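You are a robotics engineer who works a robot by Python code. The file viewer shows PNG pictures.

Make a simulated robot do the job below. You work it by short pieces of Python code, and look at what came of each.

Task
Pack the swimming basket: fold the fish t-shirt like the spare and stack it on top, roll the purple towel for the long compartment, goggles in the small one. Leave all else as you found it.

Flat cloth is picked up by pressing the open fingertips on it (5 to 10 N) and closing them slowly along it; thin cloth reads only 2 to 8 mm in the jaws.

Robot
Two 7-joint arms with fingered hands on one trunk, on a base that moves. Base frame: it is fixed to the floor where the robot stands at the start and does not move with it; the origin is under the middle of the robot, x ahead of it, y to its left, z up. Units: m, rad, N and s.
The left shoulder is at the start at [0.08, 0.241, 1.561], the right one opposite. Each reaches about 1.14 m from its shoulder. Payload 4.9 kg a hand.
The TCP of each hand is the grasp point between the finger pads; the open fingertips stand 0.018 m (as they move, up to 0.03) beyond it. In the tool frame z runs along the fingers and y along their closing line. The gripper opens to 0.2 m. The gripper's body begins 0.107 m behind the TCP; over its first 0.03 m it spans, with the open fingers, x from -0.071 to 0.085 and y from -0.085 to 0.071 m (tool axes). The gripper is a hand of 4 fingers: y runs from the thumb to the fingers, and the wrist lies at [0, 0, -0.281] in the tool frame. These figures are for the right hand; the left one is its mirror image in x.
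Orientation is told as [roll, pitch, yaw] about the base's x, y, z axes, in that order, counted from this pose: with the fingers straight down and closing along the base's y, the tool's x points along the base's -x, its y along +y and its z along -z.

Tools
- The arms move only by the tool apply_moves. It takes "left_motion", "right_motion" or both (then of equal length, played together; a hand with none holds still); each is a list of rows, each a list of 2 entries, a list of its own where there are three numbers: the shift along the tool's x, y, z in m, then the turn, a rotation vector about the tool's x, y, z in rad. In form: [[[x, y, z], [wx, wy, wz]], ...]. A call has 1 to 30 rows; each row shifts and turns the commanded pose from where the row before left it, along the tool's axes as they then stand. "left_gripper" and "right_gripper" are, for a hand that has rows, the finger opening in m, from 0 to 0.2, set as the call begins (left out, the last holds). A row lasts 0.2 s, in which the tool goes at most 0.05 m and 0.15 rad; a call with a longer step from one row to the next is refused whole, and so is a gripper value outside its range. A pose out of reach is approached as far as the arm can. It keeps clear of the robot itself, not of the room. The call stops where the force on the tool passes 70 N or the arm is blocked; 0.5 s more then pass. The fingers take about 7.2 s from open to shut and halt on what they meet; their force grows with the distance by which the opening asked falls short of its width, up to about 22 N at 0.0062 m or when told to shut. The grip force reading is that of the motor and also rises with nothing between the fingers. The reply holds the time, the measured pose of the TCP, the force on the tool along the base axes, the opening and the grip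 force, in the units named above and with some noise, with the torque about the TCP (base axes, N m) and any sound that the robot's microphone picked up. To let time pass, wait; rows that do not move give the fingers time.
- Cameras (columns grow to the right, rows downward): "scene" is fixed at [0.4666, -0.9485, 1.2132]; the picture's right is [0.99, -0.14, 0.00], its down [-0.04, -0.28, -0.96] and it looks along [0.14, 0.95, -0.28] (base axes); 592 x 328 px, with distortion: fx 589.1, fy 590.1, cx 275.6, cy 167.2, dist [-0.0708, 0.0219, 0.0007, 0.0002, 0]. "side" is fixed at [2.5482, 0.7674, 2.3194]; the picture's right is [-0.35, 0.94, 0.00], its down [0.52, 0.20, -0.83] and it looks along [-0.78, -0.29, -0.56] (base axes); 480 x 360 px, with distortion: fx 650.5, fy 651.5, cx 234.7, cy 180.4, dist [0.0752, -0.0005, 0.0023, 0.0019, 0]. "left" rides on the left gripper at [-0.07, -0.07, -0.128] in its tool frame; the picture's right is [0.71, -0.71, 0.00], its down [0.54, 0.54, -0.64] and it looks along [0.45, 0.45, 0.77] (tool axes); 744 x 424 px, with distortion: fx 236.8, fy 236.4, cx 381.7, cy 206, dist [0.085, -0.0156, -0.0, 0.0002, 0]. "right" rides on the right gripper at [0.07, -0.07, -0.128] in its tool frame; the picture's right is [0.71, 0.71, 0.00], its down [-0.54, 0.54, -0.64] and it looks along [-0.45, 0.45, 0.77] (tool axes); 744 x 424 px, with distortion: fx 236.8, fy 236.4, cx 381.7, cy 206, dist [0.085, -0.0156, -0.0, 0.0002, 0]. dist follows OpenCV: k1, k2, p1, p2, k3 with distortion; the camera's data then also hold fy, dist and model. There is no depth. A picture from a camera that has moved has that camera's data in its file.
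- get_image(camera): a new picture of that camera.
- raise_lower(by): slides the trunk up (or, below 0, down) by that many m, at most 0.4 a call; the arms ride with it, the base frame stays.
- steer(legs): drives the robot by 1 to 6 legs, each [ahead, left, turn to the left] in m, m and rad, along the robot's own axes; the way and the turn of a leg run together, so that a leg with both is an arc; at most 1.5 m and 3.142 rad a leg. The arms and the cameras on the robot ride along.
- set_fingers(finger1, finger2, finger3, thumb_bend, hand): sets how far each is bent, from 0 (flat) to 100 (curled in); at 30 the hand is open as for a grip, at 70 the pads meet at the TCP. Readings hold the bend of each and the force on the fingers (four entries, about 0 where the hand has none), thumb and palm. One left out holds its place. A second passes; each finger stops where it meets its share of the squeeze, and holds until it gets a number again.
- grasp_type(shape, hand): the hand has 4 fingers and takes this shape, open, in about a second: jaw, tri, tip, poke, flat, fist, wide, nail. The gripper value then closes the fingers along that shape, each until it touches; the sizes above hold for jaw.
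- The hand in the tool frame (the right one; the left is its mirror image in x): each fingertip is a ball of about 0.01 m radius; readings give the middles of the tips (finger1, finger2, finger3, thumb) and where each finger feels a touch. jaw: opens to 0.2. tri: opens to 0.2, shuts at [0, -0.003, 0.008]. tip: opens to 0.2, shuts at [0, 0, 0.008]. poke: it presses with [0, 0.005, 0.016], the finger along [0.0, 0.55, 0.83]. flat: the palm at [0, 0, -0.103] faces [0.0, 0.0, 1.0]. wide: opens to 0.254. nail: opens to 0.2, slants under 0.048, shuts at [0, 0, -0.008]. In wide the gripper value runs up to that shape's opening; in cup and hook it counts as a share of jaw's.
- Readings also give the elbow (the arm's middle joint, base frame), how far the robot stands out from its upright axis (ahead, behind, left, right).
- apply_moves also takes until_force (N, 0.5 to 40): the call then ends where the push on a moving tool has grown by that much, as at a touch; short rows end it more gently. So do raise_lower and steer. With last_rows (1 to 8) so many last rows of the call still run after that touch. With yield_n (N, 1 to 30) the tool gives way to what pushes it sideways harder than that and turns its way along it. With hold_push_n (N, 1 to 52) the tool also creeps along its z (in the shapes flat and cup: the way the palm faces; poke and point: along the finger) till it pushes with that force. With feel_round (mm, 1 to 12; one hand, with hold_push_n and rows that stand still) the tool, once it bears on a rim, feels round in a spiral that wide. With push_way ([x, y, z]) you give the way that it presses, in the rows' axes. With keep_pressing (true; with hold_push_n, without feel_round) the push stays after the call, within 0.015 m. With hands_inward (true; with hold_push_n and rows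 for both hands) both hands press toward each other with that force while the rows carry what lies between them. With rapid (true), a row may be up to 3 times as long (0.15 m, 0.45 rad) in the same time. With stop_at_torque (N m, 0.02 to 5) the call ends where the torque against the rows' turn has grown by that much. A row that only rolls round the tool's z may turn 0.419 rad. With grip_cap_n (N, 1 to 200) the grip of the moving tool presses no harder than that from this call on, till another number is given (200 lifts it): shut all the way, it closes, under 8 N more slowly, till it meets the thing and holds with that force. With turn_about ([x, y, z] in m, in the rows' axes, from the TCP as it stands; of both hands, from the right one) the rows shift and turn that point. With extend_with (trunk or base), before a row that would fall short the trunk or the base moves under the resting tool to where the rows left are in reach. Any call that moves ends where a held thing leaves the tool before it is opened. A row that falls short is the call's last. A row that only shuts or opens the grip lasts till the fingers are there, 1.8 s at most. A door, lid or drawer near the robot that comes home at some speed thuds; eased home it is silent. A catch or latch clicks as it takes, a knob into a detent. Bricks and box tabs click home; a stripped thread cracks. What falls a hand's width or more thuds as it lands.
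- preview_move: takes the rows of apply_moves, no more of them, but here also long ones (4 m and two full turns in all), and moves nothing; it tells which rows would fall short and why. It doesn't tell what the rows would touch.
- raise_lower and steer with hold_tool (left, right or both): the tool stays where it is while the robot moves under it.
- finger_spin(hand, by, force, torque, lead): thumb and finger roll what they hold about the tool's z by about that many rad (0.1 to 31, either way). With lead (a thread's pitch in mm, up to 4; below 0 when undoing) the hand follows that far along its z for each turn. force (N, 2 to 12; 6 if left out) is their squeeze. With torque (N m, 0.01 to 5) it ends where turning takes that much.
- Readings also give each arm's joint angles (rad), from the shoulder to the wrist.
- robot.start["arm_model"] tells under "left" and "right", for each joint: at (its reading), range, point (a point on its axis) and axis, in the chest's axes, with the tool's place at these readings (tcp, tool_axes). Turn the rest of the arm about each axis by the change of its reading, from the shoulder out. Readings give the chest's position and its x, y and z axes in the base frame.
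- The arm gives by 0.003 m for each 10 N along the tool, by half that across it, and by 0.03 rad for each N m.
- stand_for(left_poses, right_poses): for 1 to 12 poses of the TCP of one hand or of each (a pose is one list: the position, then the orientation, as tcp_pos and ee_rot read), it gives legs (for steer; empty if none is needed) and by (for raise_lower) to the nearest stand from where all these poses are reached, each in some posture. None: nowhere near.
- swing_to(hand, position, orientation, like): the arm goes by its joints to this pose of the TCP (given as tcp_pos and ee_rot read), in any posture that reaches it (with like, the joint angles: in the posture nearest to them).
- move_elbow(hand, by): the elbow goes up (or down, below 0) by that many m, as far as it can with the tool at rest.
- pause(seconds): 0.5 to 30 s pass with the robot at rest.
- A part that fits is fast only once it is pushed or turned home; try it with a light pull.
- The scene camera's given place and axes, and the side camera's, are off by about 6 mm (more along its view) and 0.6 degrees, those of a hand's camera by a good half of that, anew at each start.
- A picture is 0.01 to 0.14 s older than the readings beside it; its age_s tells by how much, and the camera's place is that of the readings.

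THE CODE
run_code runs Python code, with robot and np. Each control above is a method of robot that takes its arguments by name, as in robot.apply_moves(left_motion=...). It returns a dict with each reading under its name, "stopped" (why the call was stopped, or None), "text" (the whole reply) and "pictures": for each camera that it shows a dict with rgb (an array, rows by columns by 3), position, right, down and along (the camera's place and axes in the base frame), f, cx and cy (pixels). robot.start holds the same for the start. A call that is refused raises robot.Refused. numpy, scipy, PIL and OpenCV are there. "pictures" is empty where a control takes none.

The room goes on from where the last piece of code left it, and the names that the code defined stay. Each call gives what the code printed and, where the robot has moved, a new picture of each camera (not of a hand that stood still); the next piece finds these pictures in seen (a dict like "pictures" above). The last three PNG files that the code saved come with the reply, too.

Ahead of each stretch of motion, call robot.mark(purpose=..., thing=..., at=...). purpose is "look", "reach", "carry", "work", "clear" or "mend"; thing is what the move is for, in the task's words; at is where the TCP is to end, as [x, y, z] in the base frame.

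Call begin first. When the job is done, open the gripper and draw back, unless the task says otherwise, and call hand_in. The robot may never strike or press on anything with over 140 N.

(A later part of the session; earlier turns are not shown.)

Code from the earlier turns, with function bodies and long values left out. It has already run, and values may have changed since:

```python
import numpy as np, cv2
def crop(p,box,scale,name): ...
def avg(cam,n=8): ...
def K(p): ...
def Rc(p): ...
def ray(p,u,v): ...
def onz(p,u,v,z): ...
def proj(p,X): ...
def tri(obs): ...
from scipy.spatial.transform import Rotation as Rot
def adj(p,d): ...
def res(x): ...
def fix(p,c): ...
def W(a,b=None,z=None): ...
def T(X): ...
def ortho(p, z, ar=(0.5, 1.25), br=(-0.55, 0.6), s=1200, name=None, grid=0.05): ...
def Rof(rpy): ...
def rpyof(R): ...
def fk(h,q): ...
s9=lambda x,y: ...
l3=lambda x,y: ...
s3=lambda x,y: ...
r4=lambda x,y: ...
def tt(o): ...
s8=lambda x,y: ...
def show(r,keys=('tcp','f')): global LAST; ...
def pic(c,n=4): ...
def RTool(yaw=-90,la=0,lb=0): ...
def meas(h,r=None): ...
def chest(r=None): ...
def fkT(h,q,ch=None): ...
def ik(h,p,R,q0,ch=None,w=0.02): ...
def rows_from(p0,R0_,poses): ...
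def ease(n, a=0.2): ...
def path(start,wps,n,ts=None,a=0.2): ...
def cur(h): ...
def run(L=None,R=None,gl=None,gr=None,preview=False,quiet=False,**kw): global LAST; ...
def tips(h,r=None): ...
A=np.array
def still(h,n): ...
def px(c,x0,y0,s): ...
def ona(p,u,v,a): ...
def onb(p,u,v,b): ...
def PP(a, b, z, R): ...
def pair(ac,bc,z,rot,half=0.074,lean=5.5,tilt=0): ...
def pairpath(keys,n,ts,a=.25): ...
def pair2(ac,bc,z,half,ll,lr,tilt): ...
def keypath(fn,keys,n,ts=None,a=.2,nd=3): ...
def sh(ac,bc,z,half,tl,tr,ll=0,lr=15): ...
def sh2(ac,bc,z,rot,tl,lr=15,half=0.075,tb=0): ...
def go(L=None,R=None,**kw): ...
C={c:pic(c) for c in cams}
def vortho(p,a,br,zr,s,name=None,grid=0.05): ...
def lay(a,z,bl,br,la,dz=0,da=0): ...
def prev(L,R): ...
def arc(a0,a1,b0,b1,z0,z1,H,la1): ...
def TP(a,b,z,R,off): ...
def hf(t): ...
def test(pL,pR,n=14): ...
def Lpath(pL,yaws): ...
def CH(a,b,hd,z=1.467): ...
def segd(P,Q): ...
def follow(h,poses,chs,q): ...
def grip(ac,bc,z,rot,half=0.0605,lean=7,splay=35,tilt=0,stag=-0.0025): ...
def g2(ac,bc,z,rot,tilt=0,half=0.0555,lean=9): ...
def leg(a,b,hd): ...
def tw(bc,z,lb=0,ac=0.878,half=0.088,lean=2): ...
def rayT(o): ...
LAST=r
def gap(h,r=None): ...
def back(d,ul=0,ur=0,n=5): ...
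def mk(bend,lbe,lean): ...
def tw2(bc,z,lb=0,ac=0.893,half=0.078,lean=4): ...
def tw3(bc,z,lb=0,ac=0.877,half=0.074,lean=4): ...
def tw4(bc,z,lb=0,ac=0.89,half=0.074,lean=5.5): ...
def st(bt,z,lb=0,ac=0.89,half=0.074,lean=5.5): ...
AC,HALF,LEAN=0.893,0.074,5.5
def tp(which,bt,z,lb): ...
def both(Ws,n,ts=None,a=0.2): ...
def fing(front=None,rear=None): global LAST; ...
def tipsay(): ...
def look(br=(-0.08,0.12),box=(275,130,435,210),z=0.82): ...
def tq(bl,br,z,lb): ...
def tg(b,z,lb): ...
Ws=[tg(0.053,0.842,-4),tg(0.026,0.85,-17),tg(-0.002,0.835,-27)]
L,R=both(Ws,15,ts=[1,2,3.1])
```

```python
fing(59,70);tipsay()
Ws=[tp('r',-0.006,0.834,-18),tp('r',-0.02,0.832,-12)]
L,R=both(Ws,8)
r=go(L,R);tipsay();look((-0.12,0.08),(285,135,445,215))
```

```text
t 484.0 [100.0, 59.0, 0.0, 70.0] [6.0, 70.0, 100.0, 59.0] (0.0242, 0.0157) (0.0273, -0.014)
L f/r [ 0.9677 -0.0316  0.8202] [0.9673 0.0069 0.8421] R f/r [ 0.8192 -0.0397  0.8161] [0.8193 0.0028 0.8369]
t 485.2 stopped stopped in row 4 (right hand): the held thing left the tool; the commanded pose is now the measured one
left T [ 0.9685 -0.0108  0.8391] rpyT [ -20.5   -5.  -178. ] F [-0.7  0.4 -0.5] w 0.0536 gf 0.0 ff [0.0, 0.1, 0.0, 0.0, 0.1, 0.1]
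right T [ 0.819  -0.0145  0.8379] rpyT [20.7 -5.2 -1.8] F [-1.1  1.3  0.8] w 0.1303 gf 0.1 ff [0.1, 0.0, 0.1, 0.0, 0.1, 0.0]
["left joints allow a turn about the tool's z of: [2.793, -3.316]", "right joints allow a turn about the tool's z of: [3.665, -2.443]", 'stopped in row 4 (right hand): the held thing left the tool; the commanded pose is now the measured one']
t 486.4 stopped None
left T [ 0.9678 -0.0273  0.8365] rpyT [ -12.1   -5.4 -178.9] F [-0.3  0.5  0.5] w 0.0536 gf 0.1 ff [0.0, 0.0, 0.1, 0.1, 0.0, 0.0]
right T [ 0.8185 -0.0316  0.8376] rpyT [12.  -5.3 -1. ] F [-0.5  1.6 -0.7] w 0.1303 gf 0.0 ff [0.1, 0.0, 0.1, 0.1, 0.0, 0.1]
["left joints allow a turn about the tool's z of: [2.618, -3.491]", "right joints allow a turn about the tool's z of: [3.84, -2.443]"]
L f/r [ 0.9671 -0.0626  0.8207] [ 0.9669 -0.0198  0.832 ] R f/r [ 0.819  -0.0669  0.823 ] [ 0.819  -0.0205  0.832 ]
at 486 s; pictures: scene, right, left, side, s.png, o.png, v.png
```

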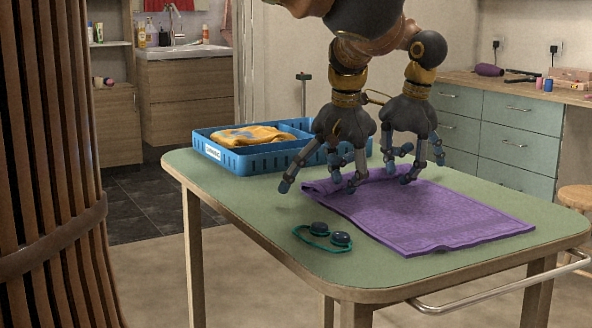

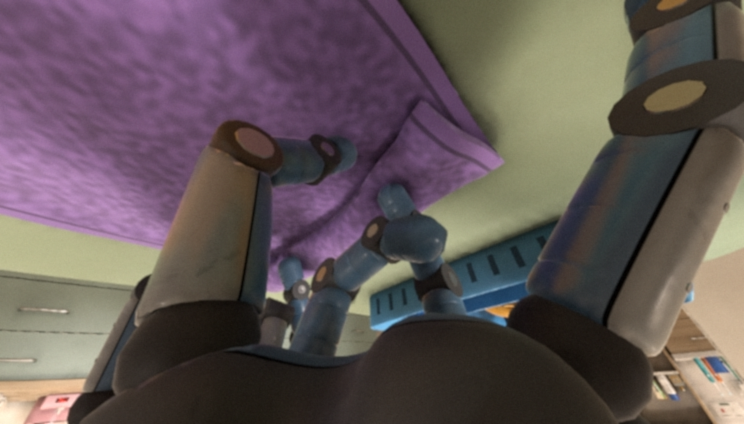

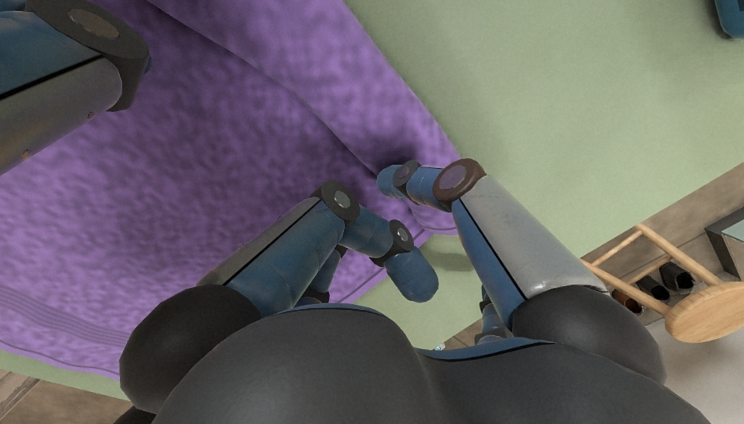

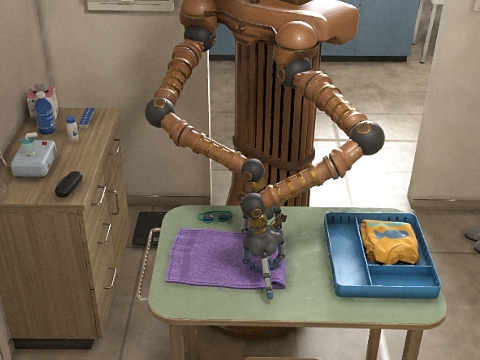

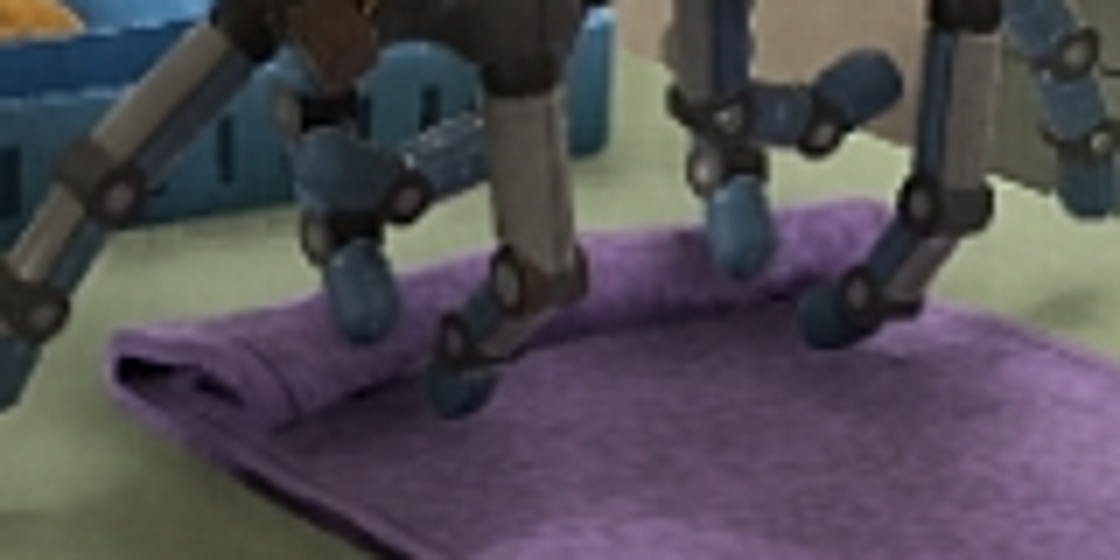

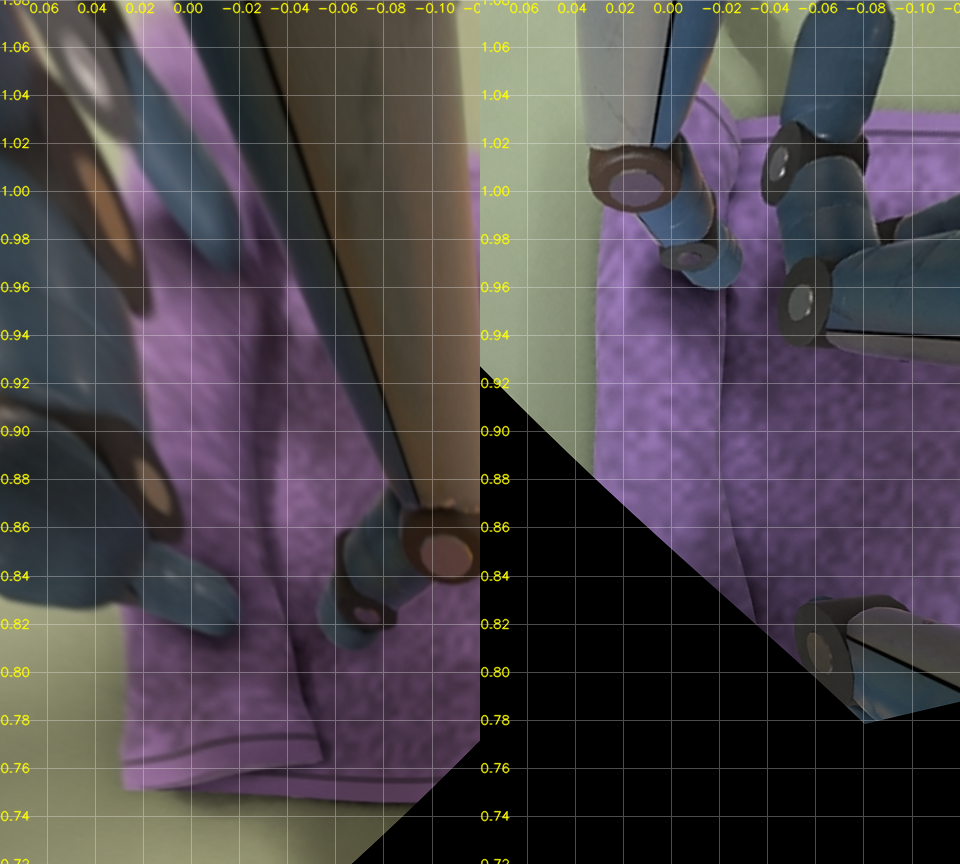

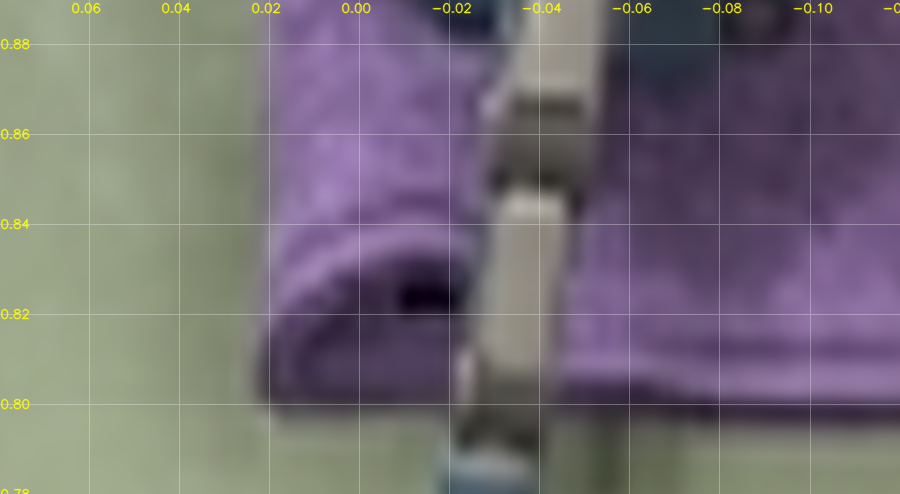

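```python
AC,HALF,LEAN=0.888,0.08,4.5
robot.mark(purpose='reach',thing='purple towel',at=list(W(0.888,0.018,0.824)))
Ws=[tq(-0.024,-0.026,0.848,-8),tq(0.004,0.004,0.856,2),tq(0.018,0.02,0.846,7)]
L,R=both(Ws,10,ts=[0.7,1.7,2.4])
r=go(L,R)
fing(62,62)
look((-0.12,0.08),(285,135,445,215))
```

```text
t 488.9 stopped None
left T [0.9685 0.019  0.8536] rpyT [  6.7  -4.6 179.3] F [ 0.  -1.5 -1. ] w 0.0536 gf 0.0 ff [0.1, 0.1, 0.1, 0.0, 0.0, 0.1]
right T [0.8073 0.0211 0.8533] rpyT [-6.9 -4.6  0.6] F [ 0.9 -1.1  0.9] w 0.1303 gf 0.0 ff [0.1, 0.0, 0.1, 0.0, 0.0, 0.1]
["left joints allow a turn about the tool's z of: [2.443, -3.84]", "right joints allow a turn about the tool's z of: [3.491, -2.618]"]
t 491.4 [100.0, 62.0, 0.0, 62.0] [6.0, 62.0, 100.0, 62.0] (0.0371, 0.0015) (0.0359, 0.0014)
at 491 s; pictures: scene, right, left, side, s.png, o.png, v.png
```

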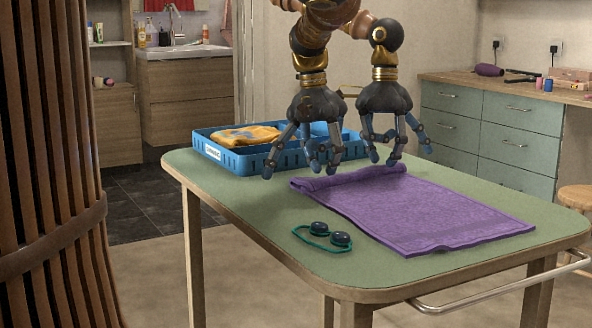

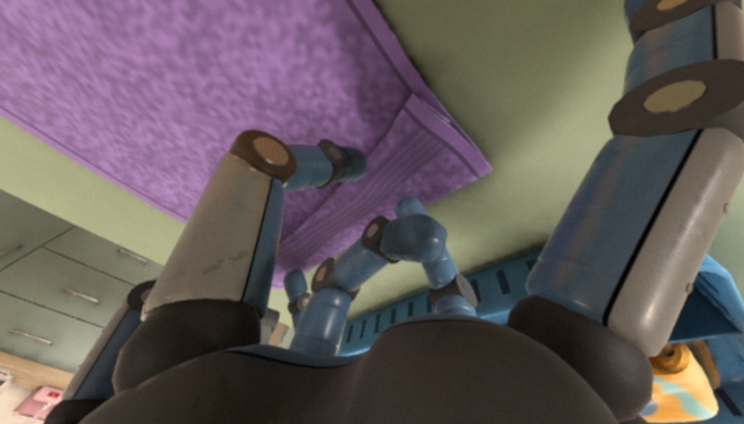

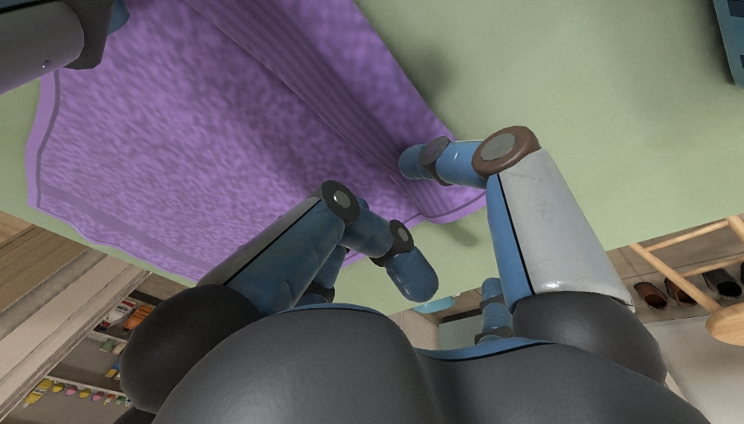

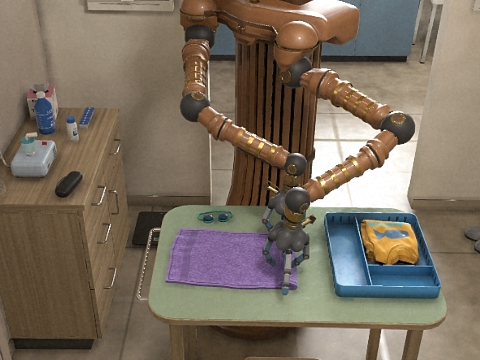

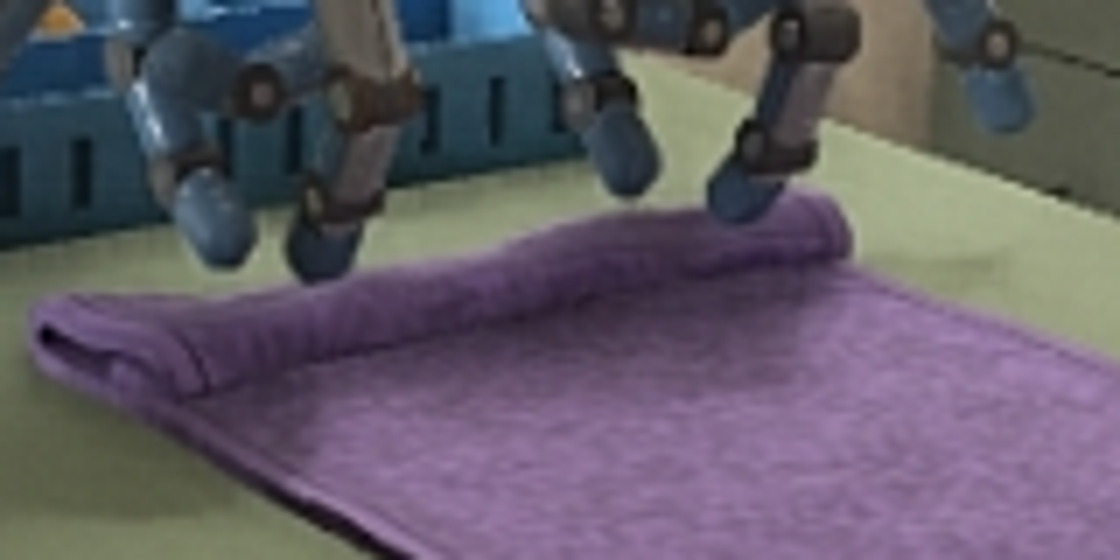

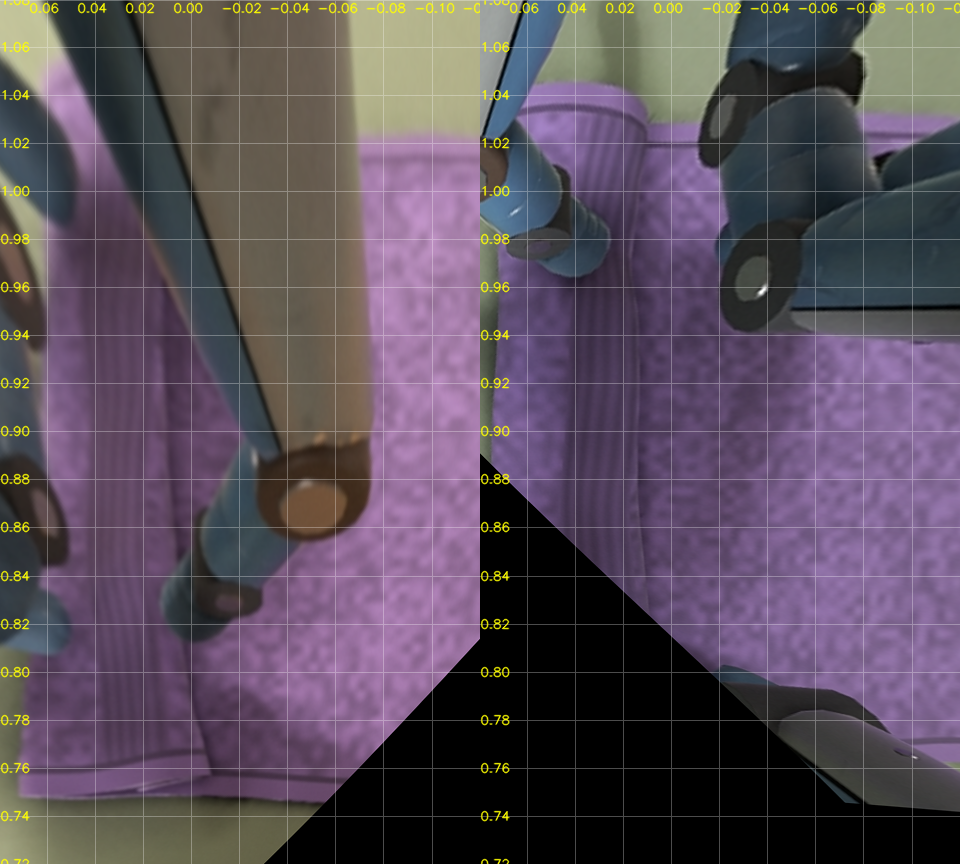

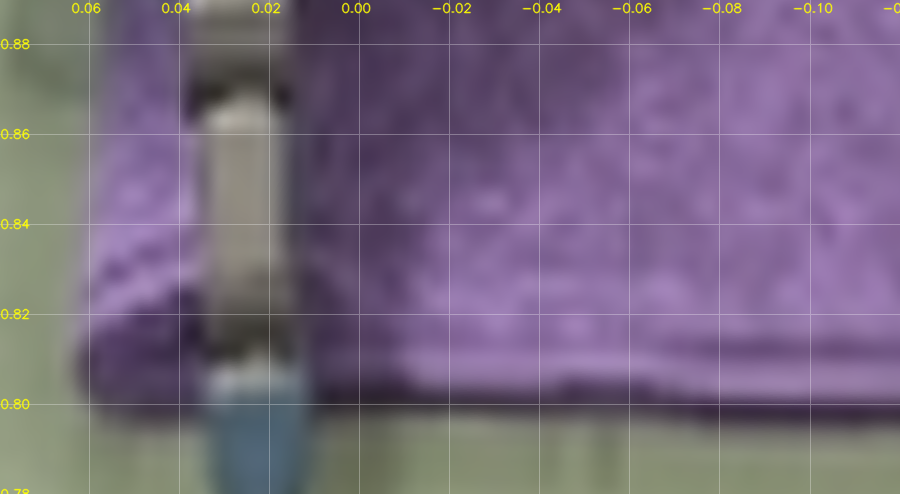

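```python
robot.mark(purpose='reach',thing='purple towel',at=list(W(0.888,0.06,0.824)))
Ws=[tq(0.04,0.04,0.853,7),tq(0.06,0.061,0.842,7),tq(0.060,0.061,0.8165,7)]
L,R=both(Ws,12,ts=[0.8,1.7,3])
r=go(L,R);tipsay()
robot.mark(purpose='work',thing='purple towel',at=list(W(0.888,-0.012,0.84)))
fing(72,72);tipsay()
Ws=[tg(0.054,0.842,0),tg(0.024,0.851,-10),tg(-0.008,0.834,-18)]
L,R=both(Ws,15,ts=[1,2,3.1])
r=go(L,R);tipsay();print(gap('left'),gap('right'));look((-0.1,0.1),(285,135,445,215))
```

```text
t 494.1 stopped None
left T [0.9686 0.0608 0.8251] rpyT [  6.8  -4.6 179.4] F [ 1.8 -0.8  1.7] w 0.0585 gf 0.0 ff [0.1, 0.0, 0.0, 0.0, 0.0, 0.0]
right T [0.8074 0.0624 0.8246] rpyT [-6.9 -4.6  0.6] F [-0.  -0.3  1.9] w 0.1281 gf 0.1 ff [0.0, 0.0, 0.1, 0.0, 0.1, 0.0]
["left joints allow a turn about the tool's z of: [2.269, -3.665]", "right joints allow a turn about the tool's z of: [3.491, -2.618]"]
L f/r [0.9678 0.0307 0.8208] [0.9677 0.087  0.8169] R f/r [0.8079 0.0363 0.821 ] [0.808  0.0916 0.8133]
t 496.7 [100.0, 66.0, 0.0, 71.0] [6.0, 67.0, 100.0, 71.0] (0.0037, 0.0061) (0.0015, 0.0052)
L f/r [0.9679 0.0413 0.8191] [0.9684 0.0653 0.8202] R f/r [0.8084 0.0562 0.8202] [0.8097 0.0769 0.8126]
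t 500.0 stopped None
left T [ 0.9688 -0.0041  0.844 ] rpyT [ -18.    -4.3 -178.4] F [ 0.7 -1.2 -0.6] w 0.054 gf 0.0 ff [0.0, 0.0, 0.0, 0.0, 0.0, 0.1]
right T [ 0.8079 -0.0148  0.8397] rpyT [18.2 -4.3 -1.5] F [-0.7 -0.4  0.9] w 0.1254 gf 0.1 ff [0.1, 0.0, 0.0, 0.1, 0.0, 0.1]
["left joints allow a turn about the tool's z of: [2.793, -3.491]", "right joints allow a turn about the tool's z of: [3.665, -2.443]"]
L f/r [ 0.967  -0.0158  0.8297] [0.9684 0.0038 0.8407] R f/r [ 0.8089 -0.0185  0.833 ] [0.8087 0.0024 0.8353]
(0.0021, 0.0044) (0.0006, 0.0047)
at 500 s; pictures: scene, right, left, side, s.png, o.png, v.png
```

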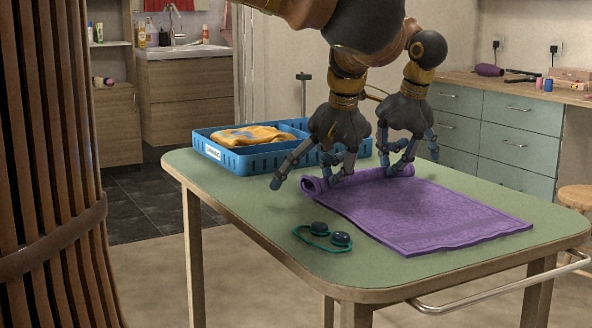

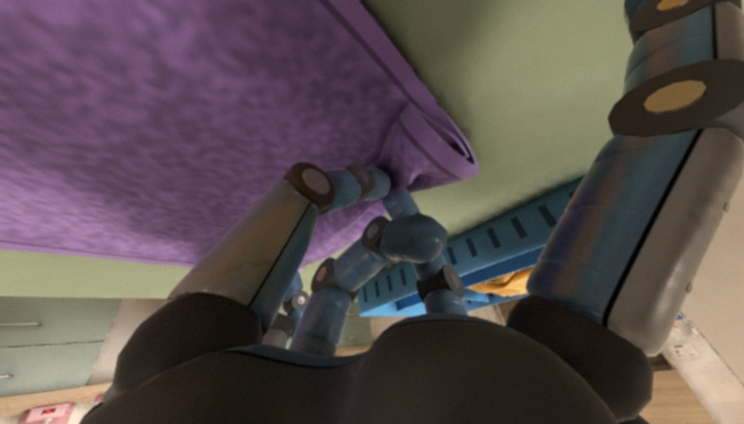

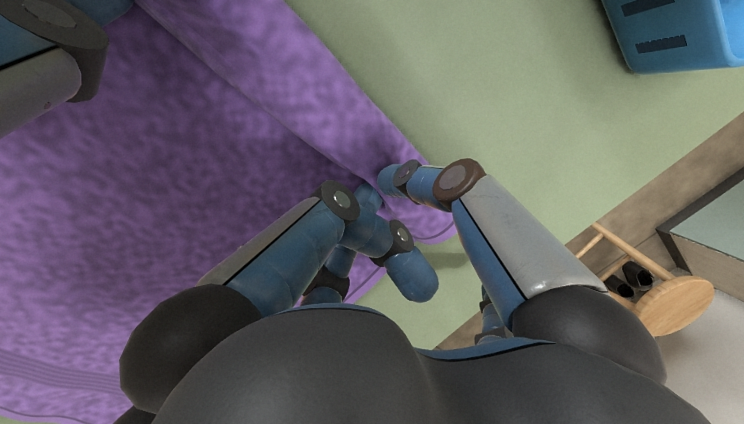

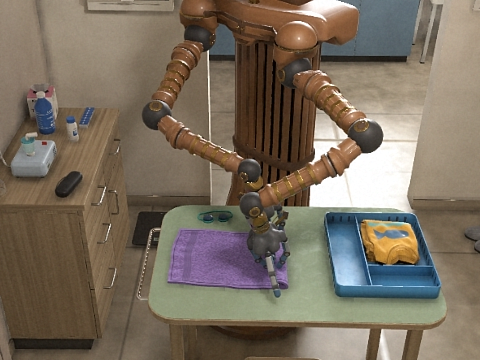

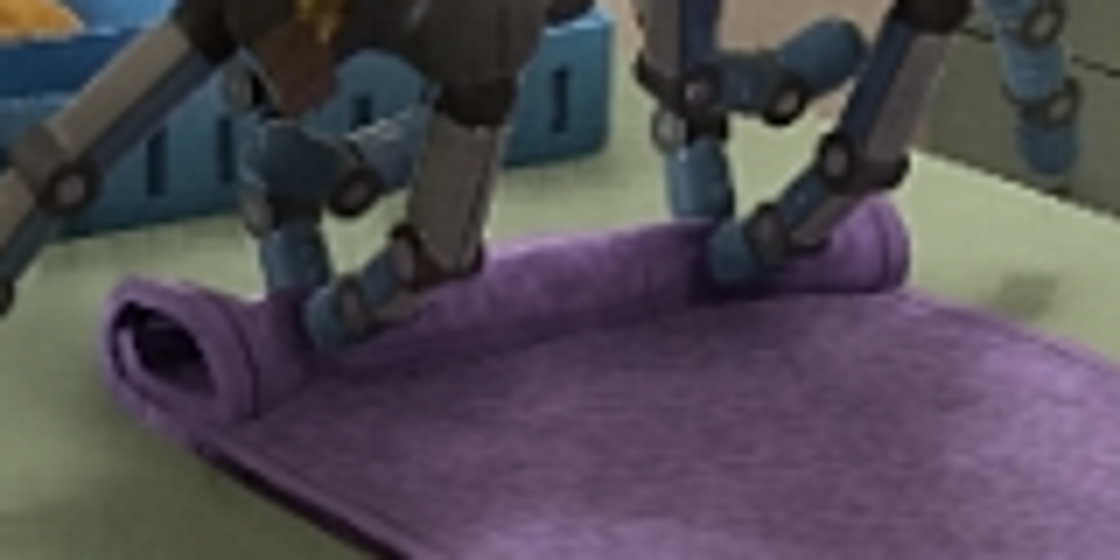

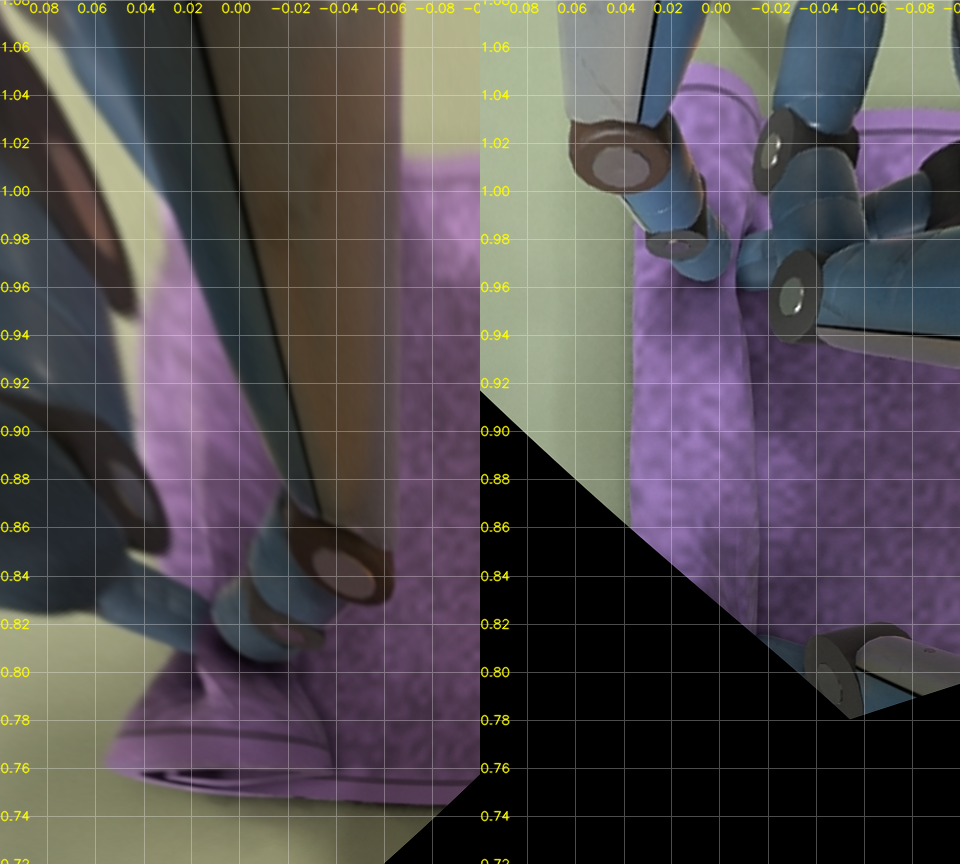

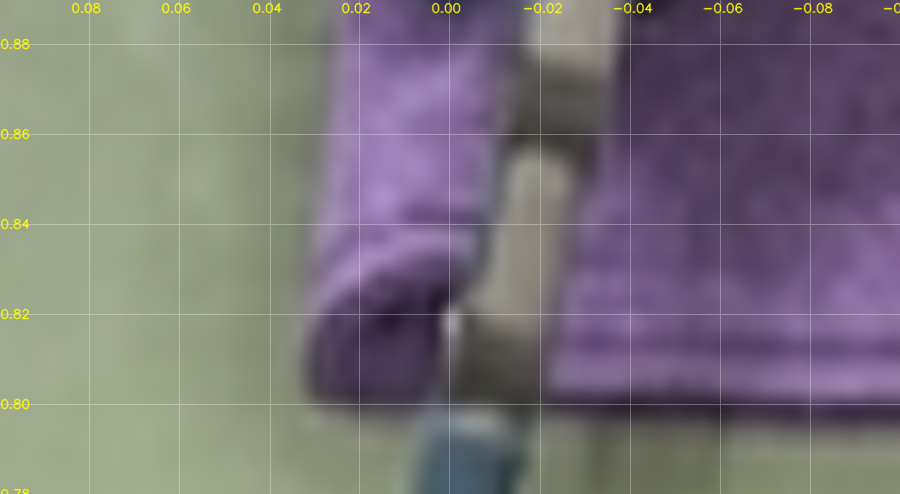

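```python
def f1(h,front=None,rear=None):
    global LAST
    k={}
    if front is not None: k['finger2' if h=='left' else 'thumb_bend']=front
    if rear is not None: k['thumb_bend' if h=='left' else 'finger2']=rear
    LAST=robot.set_fingers(hand=h,**k);print('t',LAST['clock'],h,LAST[h+'_bend'],gap(h))
def one(h,Ws,n,ts=None,**kw):
    i=0 if h=='left' else 1
    P=path(cur(h),[w[i] for w in Ws],n,ts=ts)
    return go(P,None,**kw) if i==0 else go(None,P,**kw)
robot.mark(purpose='reach',thing='purple towel',at=list(W(0.808,0.03,0.865)))
f1('right',62,62)
Ws=[tq(0,-0.012,0.858,-12),tq(0,0.01,0.866,-3),tq(0,0.028,0.858,4)]
prev(None,path(cur('right'),[w[1] for w in Ws]+[tq(0,0.03,0.8165,7)[1]],10))
r=one('right',Ws,10,ts=[1,2,3]);tipsay();look((-0.1,0.1),(285,135,445,215))
```

```text
t 501.3 right [6.0, 61.0, 100.0, 62.0] (0.0403, 0.0015)
right_motion 10 max step 0.019 0.064
every row is in reach
right fingertips at the last pose, as now bent (base frame): [[0.621, 0.246, 0.823], [0.744, 0.321, 0.811], [0.722, 0.289, 0.879], [0.763, 0.265, 0.821]]
t 503.8 stopped None
left T [ 0.9688 -0.0045  0.8443] rpyT [ -17.9   -4.3 -178.5] F [ 0.2 -0.1 -0.8] w 0.054 gf 0.0 ff [0.0, 0.1, 0.0, 0.0, 0.0, 0.0]
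right T [0.8072 0.028  0.8659] rpyT [-3.8 -4.6  0.3] F [-0.8 -1.6  0.8] w 0.1288 gf 0.0 ff [0.1, 0.0, 0.0, 0.0, 0.0, 0.1]
["right joints allow a turn about the tool's z of: [3.491, -2.618]"]
L f/r [ 0.967  -0.0162  0.83  ] [0.9684 0.0035 0.841 ] R f/r [ 0.8073 -0.0029  0.8596] [0.8072 0.0573 0.8555]
at 504 s; pictures: scene, right, side, s.png, o.png, v.png
```

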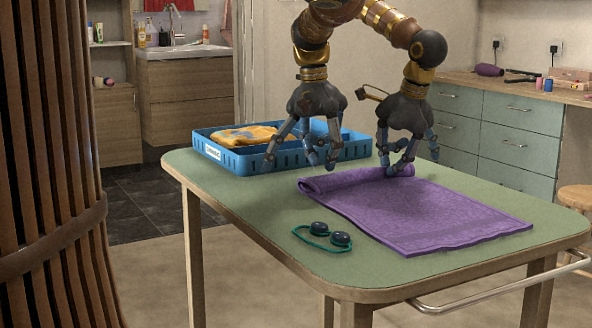

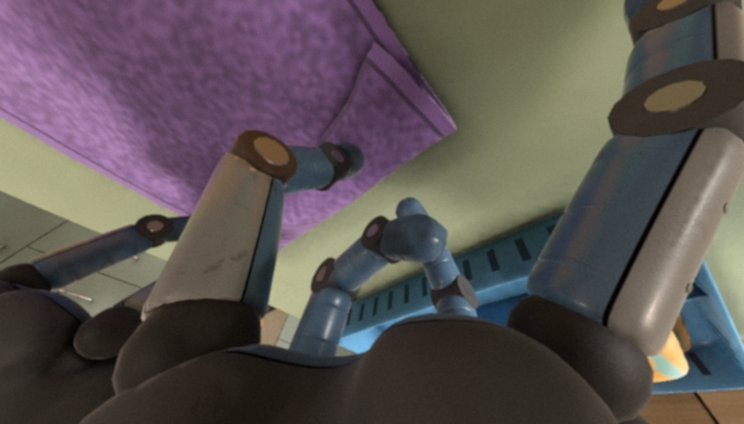

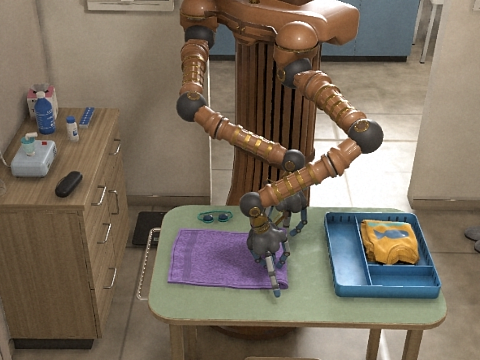

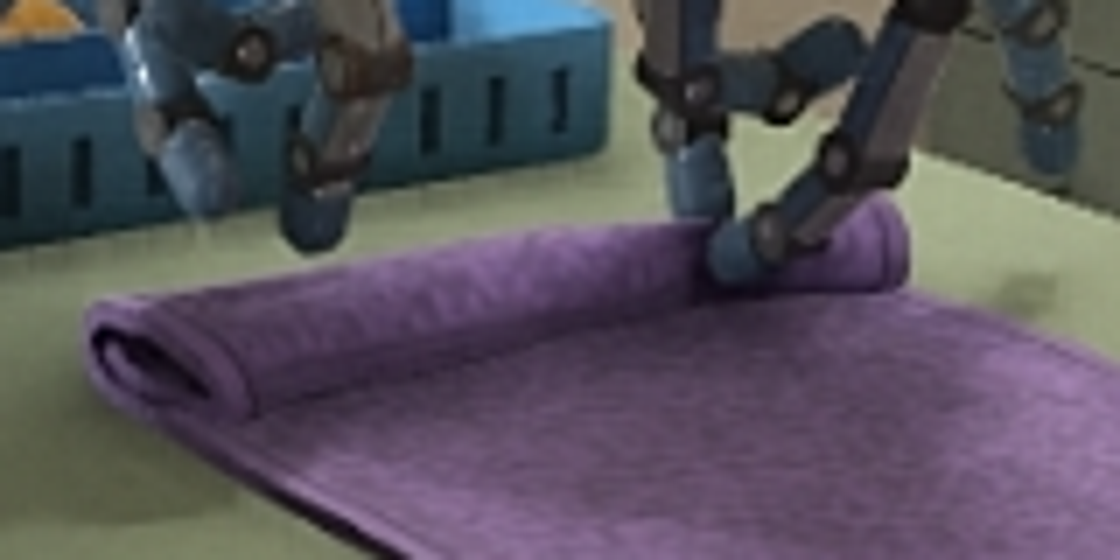

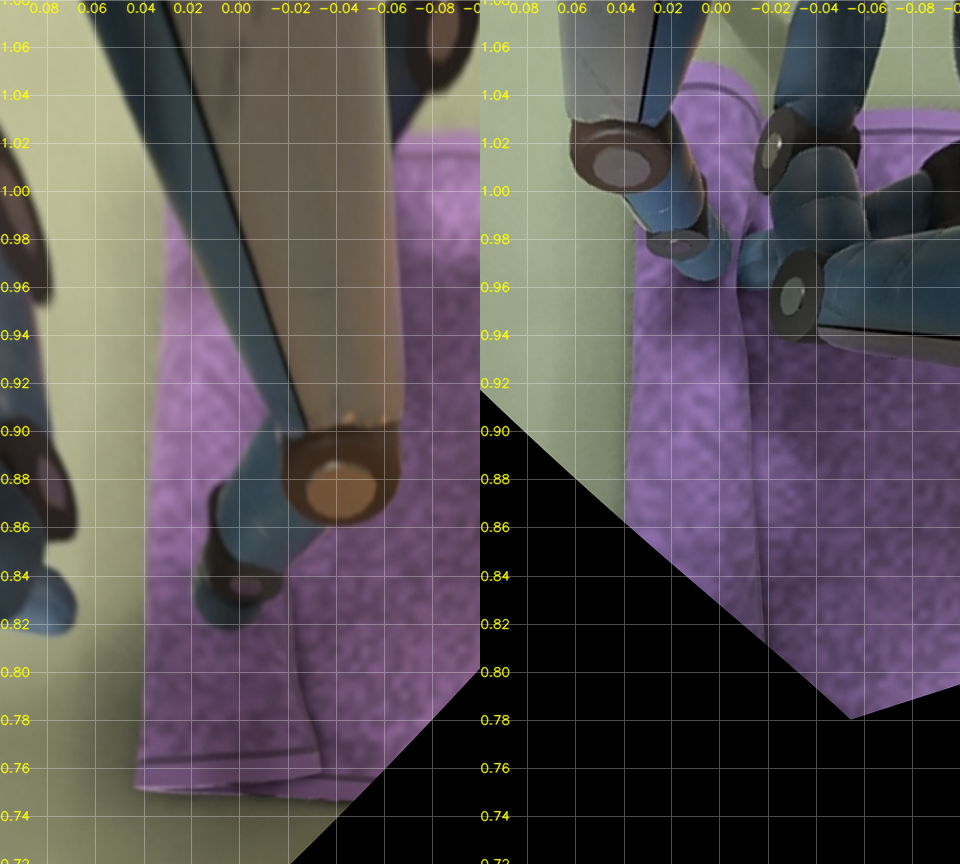

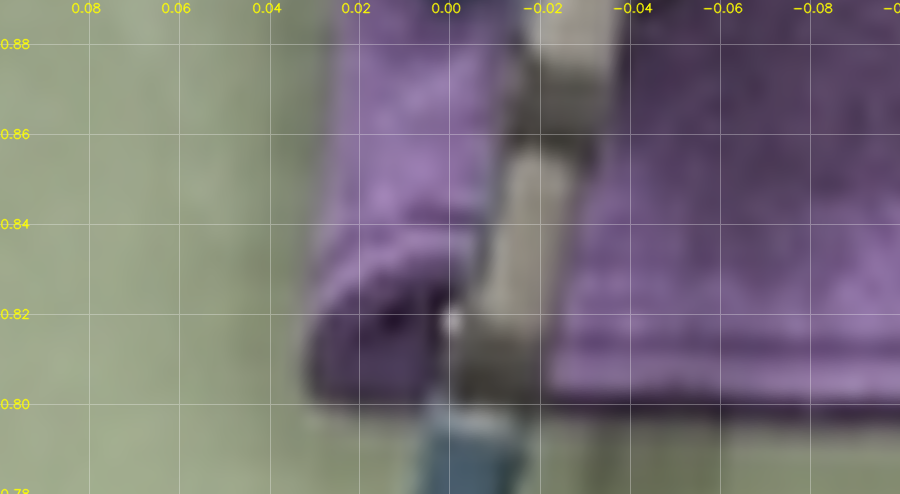

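```python
AC,HALF,LEAN=0.892,0.076,5
robot.mark(purpose='work',thing='purple towel',at=list(W(0.816,0.028,0.825)))
r=one('right',[tq(0,0.028,0.84,7),tq(0,0.028,0.8168,7)],8);tipsay()
f1('right',72,72);tipsay()
f1('left',62,62)
robot.mark(purpose='work',thing='purple towel',at=list(W(0.816,-0.04,0.842)))
Rw=[tg(0.026,0.843,0),tg(-0.004,0.853,-8),tg(-0.036,0.836,-14)]
Lw=[tq(-0.006,0,0.858,-13),tq(-0.008,0,0.872,-3),tq(-0.008,0,0.868,6)]
L=path(cur('left'),[w[0] for w in Lw],15,ts=[1,2,3.1]);R=path(cur('right'),[w[1] for w in Rw],15,ts=[1,2,3.1])
prev(L,R)
r=go(L,R);tipsay();print(gap('left'),gap('right'));look((-0.12,0.08),(285,135,445,215))
```

```text
t 505.9 stopped None
left T [ 0.9687 -0.0045  0.8441] rpyT [ -17.9   -4.3 -178.5] F [ 0.2 -0.5 -0.6] w 0.054 gf 0.0 ff [0.1, 0.0, 0.0, 0.1, 0.0, 0.0]
right T [0.8152 0.029  0.8254] rpyT [-6.9 -4.9  0.6] F [0.5 0.6 3.9] w 0.1288 gf 0.1 ff [0.1, 0.1, 0.0, 0.1, 0.1, 0.0]
["right joints allow a turn about the tool's z of: [3.491, -2.618]"]
L f/r [ 0.9668 -0.0162  0.8298] [0.9682 0.0035 0.8408] R f/r [ 0.8158 -0.0008  0.8207] [0.8153 0.0576 0.8135]
t 507.1 right [6.0, 66.0, 100.0, 70.0] (0.0069, 0.0044)
L f/r [ 0.9668 -0.016   0.8297] [0.9682 0.0037 0.8407] R f/r [0.8168 0.0194 0.8199] [0.8162 0.0458 0.814 ]
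t 508.4 left [100.0, 61.0, 0.0, 62.0] (0.0398, 0.0022)
left_motion 15 max step 0.006 0.045
right_motion 15 max step 0.01 0.036
every row is in reach
left fingertips at the last pose, as now bent (base frame): [[0.945, 0.324, 0.931], [0.928, 0.277, 0.87], [1.051, 0.354, 0.874], [0.909, 0.334, 0.867]]
right fingertips at the last pose, as now bent (base frame): [[0.651, 0.182, 0.842], [0.779, 0.244, 0.839], [0.759, 0.204, 0.897], [0.787, 0.22, 0.834]]
t 512.0 stopped None
left T [ 0.9685 -0.0071  0.8766] rpyT [  6.2  -5.2 179.3] F [-0.4 -1.5  0.1] w 0.0585 gf 0.0 ff [0.1, 0.1, 0.0, 0.0, 0.0, 0.1]
right T [ 0.8157 -0.0408  0.8443] rpyT [13.9 -4.8 -1.2] F [-0.6  1.   0.6] w 0.1258 gf 0.1 ff [0.0, 0.1, 0.1, 0.0, 0.0, 0.0]
["left joints allow a turn about the tool's z of: [2.443, -3.491]", "right joints allow a turn about the tool's z of: [3.665, -2.443]"]
L f/r [ 0.9677 -0.0364  0.8717] [0.9674 0.0199 0.8676] R f/r [ 0.8162 -0.0477  0.8362] [ 0.817  -0.0211  0.8374]
(0.0364, 0.0004) (0.0061, 0.0043)
at 512 s; pictures: scene, right, left, side, s.png, o.png, v.png
```

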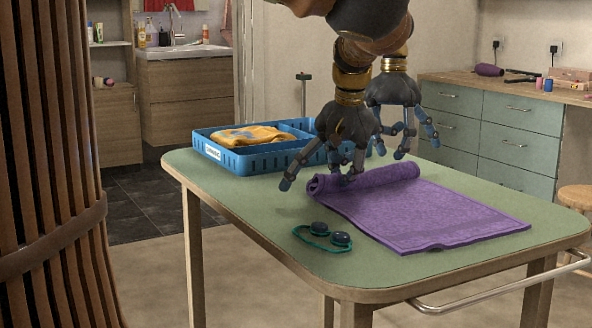

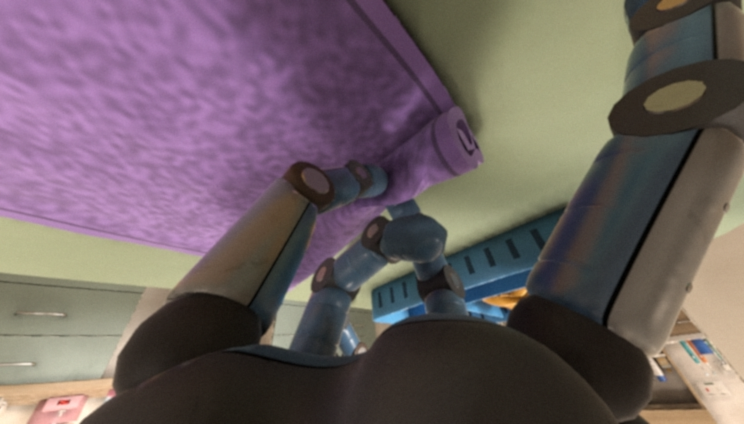

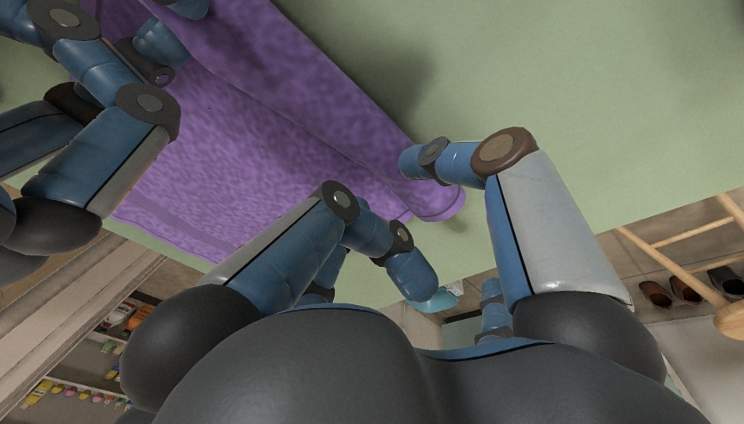

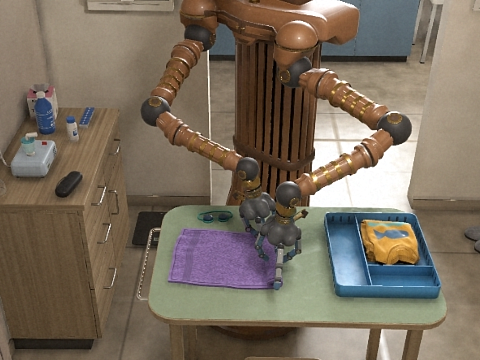

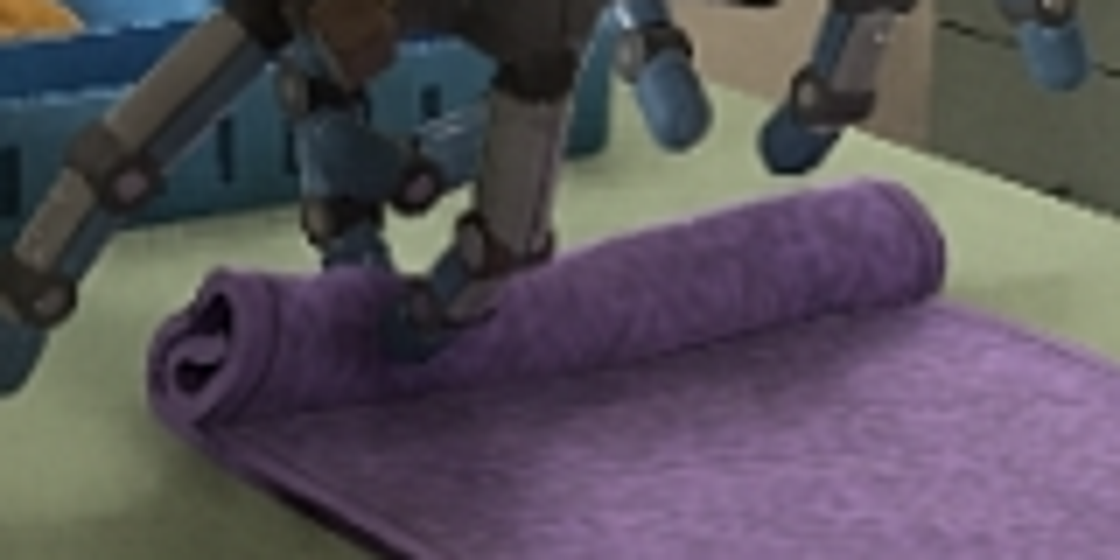

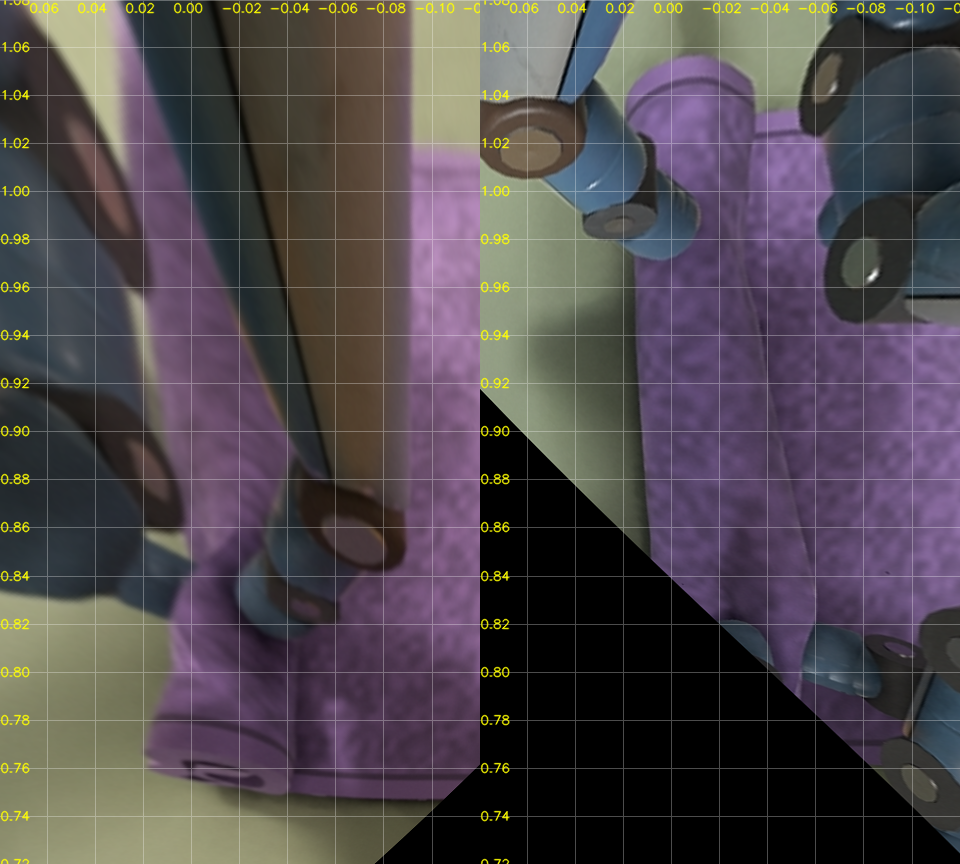

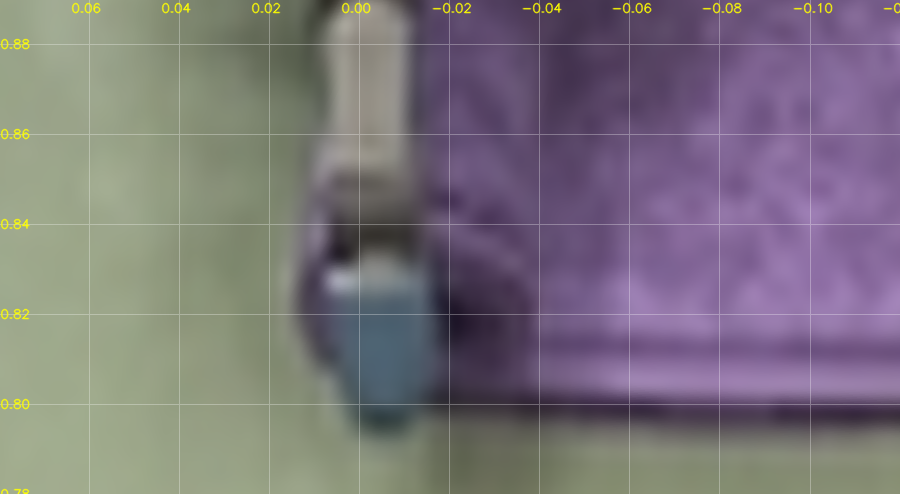

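```python
def step(h,c,zc,lb0,travel,lbe,ztop,zend,hover,hlb=6,hz=0.875):
    """hand h pinches the roll's back at c, the other lets go; h carries over the top while the other moves to hover"""
    o='right' if h=='left' else 'left';i=0 if h=='left' else 1;a=AC+(HALF if i==0 else -HALF)
    robot.mark(purpose='reach',thing='purple towel',at=list(W(a,c,zc+0.008)))
    one(h,[tq(c,c,zc+0.028,lb0),tq(c,c,zc,lb0)],9,quiet=True);tipsay();print('F',T(LAST[h+'_ft_force']).round(1))
    robot.mark(purpose='work',thing='purple towel',at=list(W(a,c-travel,zend+0.008)))
    f1(h,72,72)
    f1(o,62,62)
    t=tips(h);q=(t[1][1]+t[3][1])/2
    p,Ro=cur(o);pq=p+Ro[:,2]*0.008;lbo=np.degrees(np.arctan2(-Ro[1,2],-Ro[2,2]))
    Hw=[tg(q-0.1*travel,0.5*(zc+ztop)+0.008,lb0+0.25*(lbe-lb0)),tg(q-0.52*travel,ztop,lb0+0.62*(lbe-lb0)),tg(q-travel,zend,lbe)]
    Ow=[tq(pq[1]-0.008,pq[1]-0.008,pq[2]+0.028,lbo*0.7),tq(*(2*[0.5*(pq[1]+hover)]),hz+0.008,0.3*lbo+0.7*hlb),tq(hover,hover,hz,hlb)]
    Hp=path(cur(h),[w[i] for w in Hw],16,ts=[1,2.1,3.3]);Op=path(cur(o),[w[1-i] for w in Ow],16,ts=[1,2.1,3.3])
    L,R=(Hp,Op) if i==0 else (Op,Hp)
    t=robot.preview_move(left_motion=rows_from(*cur('left'),L),right_motion=rows_from(*cur('right'),R))['text']
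    if 'every row is in reach' not in t:
        print(t);return L,R
    go(L,R,quiet=True);show(LAST);tipsay();print(gap('left'),gap('right'))
out=step('left',0.006,0.8185,10,0.085,-26,0.856,0.836,-0.05,hlb=0)
look((-0.16,0.04),(295,140,455,220),z=0.825)
```

```text
["left joints allow a turn about the tool's z of: [2.443, -3.665]"]
L f/r [ 0.968  -0.0212  0.8237] [0.9679 0.0347 0.8159] R f/r [ 0.8164 -0.0477  0.8361] [ 0.8172 -0.0211  0.8373]
F [ 0.5 -2.4  1.3]
t 515.4 left [100.0, 64.0, 0.0, 70.0] (0.0105, 0.0058)
t 516.7 right [6.0, 62.0, 100.0, 62.0] (0.0388, 0.0005)
["left joints allow a turn about the tool's z of: [2.793, -3.142]", "right joints allow a turn about the tool's z of: [3.491, -2.618]"]
t 520.2 stopped None
left T [ 0.9688 -0.0832  0.8462] rpyT [ -26.    -4.4 -177.7] F [-0.7  0.2  0.3] w 0.0566 gf 0.1 ff [0.0, 0.1, 0.1, 0.1, 0.0, 0.1]
right T [ 0.815  -0.0501  0.8834] rpyT [ 0.4 -5.  -0.1] F [1.4 1.5 2.2] w 0.1281 gf 0.0 ff [0.0, 0.1, 0.0, 0.0, 0.1, 0.0]
L f/r [ 0.9688 -0.0922  0.8303] [ 0.9681 -0.0689  0.843 ] R f/r [ 0.8162 -0.0773  0.8773] [ 0.8156 -0.0201  0.8759]
(0.0065, 0.0017) (0.0372, 0.0013)
at 520 s; pictures: scene, right, left, side, s.png, o.png, v.png
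```

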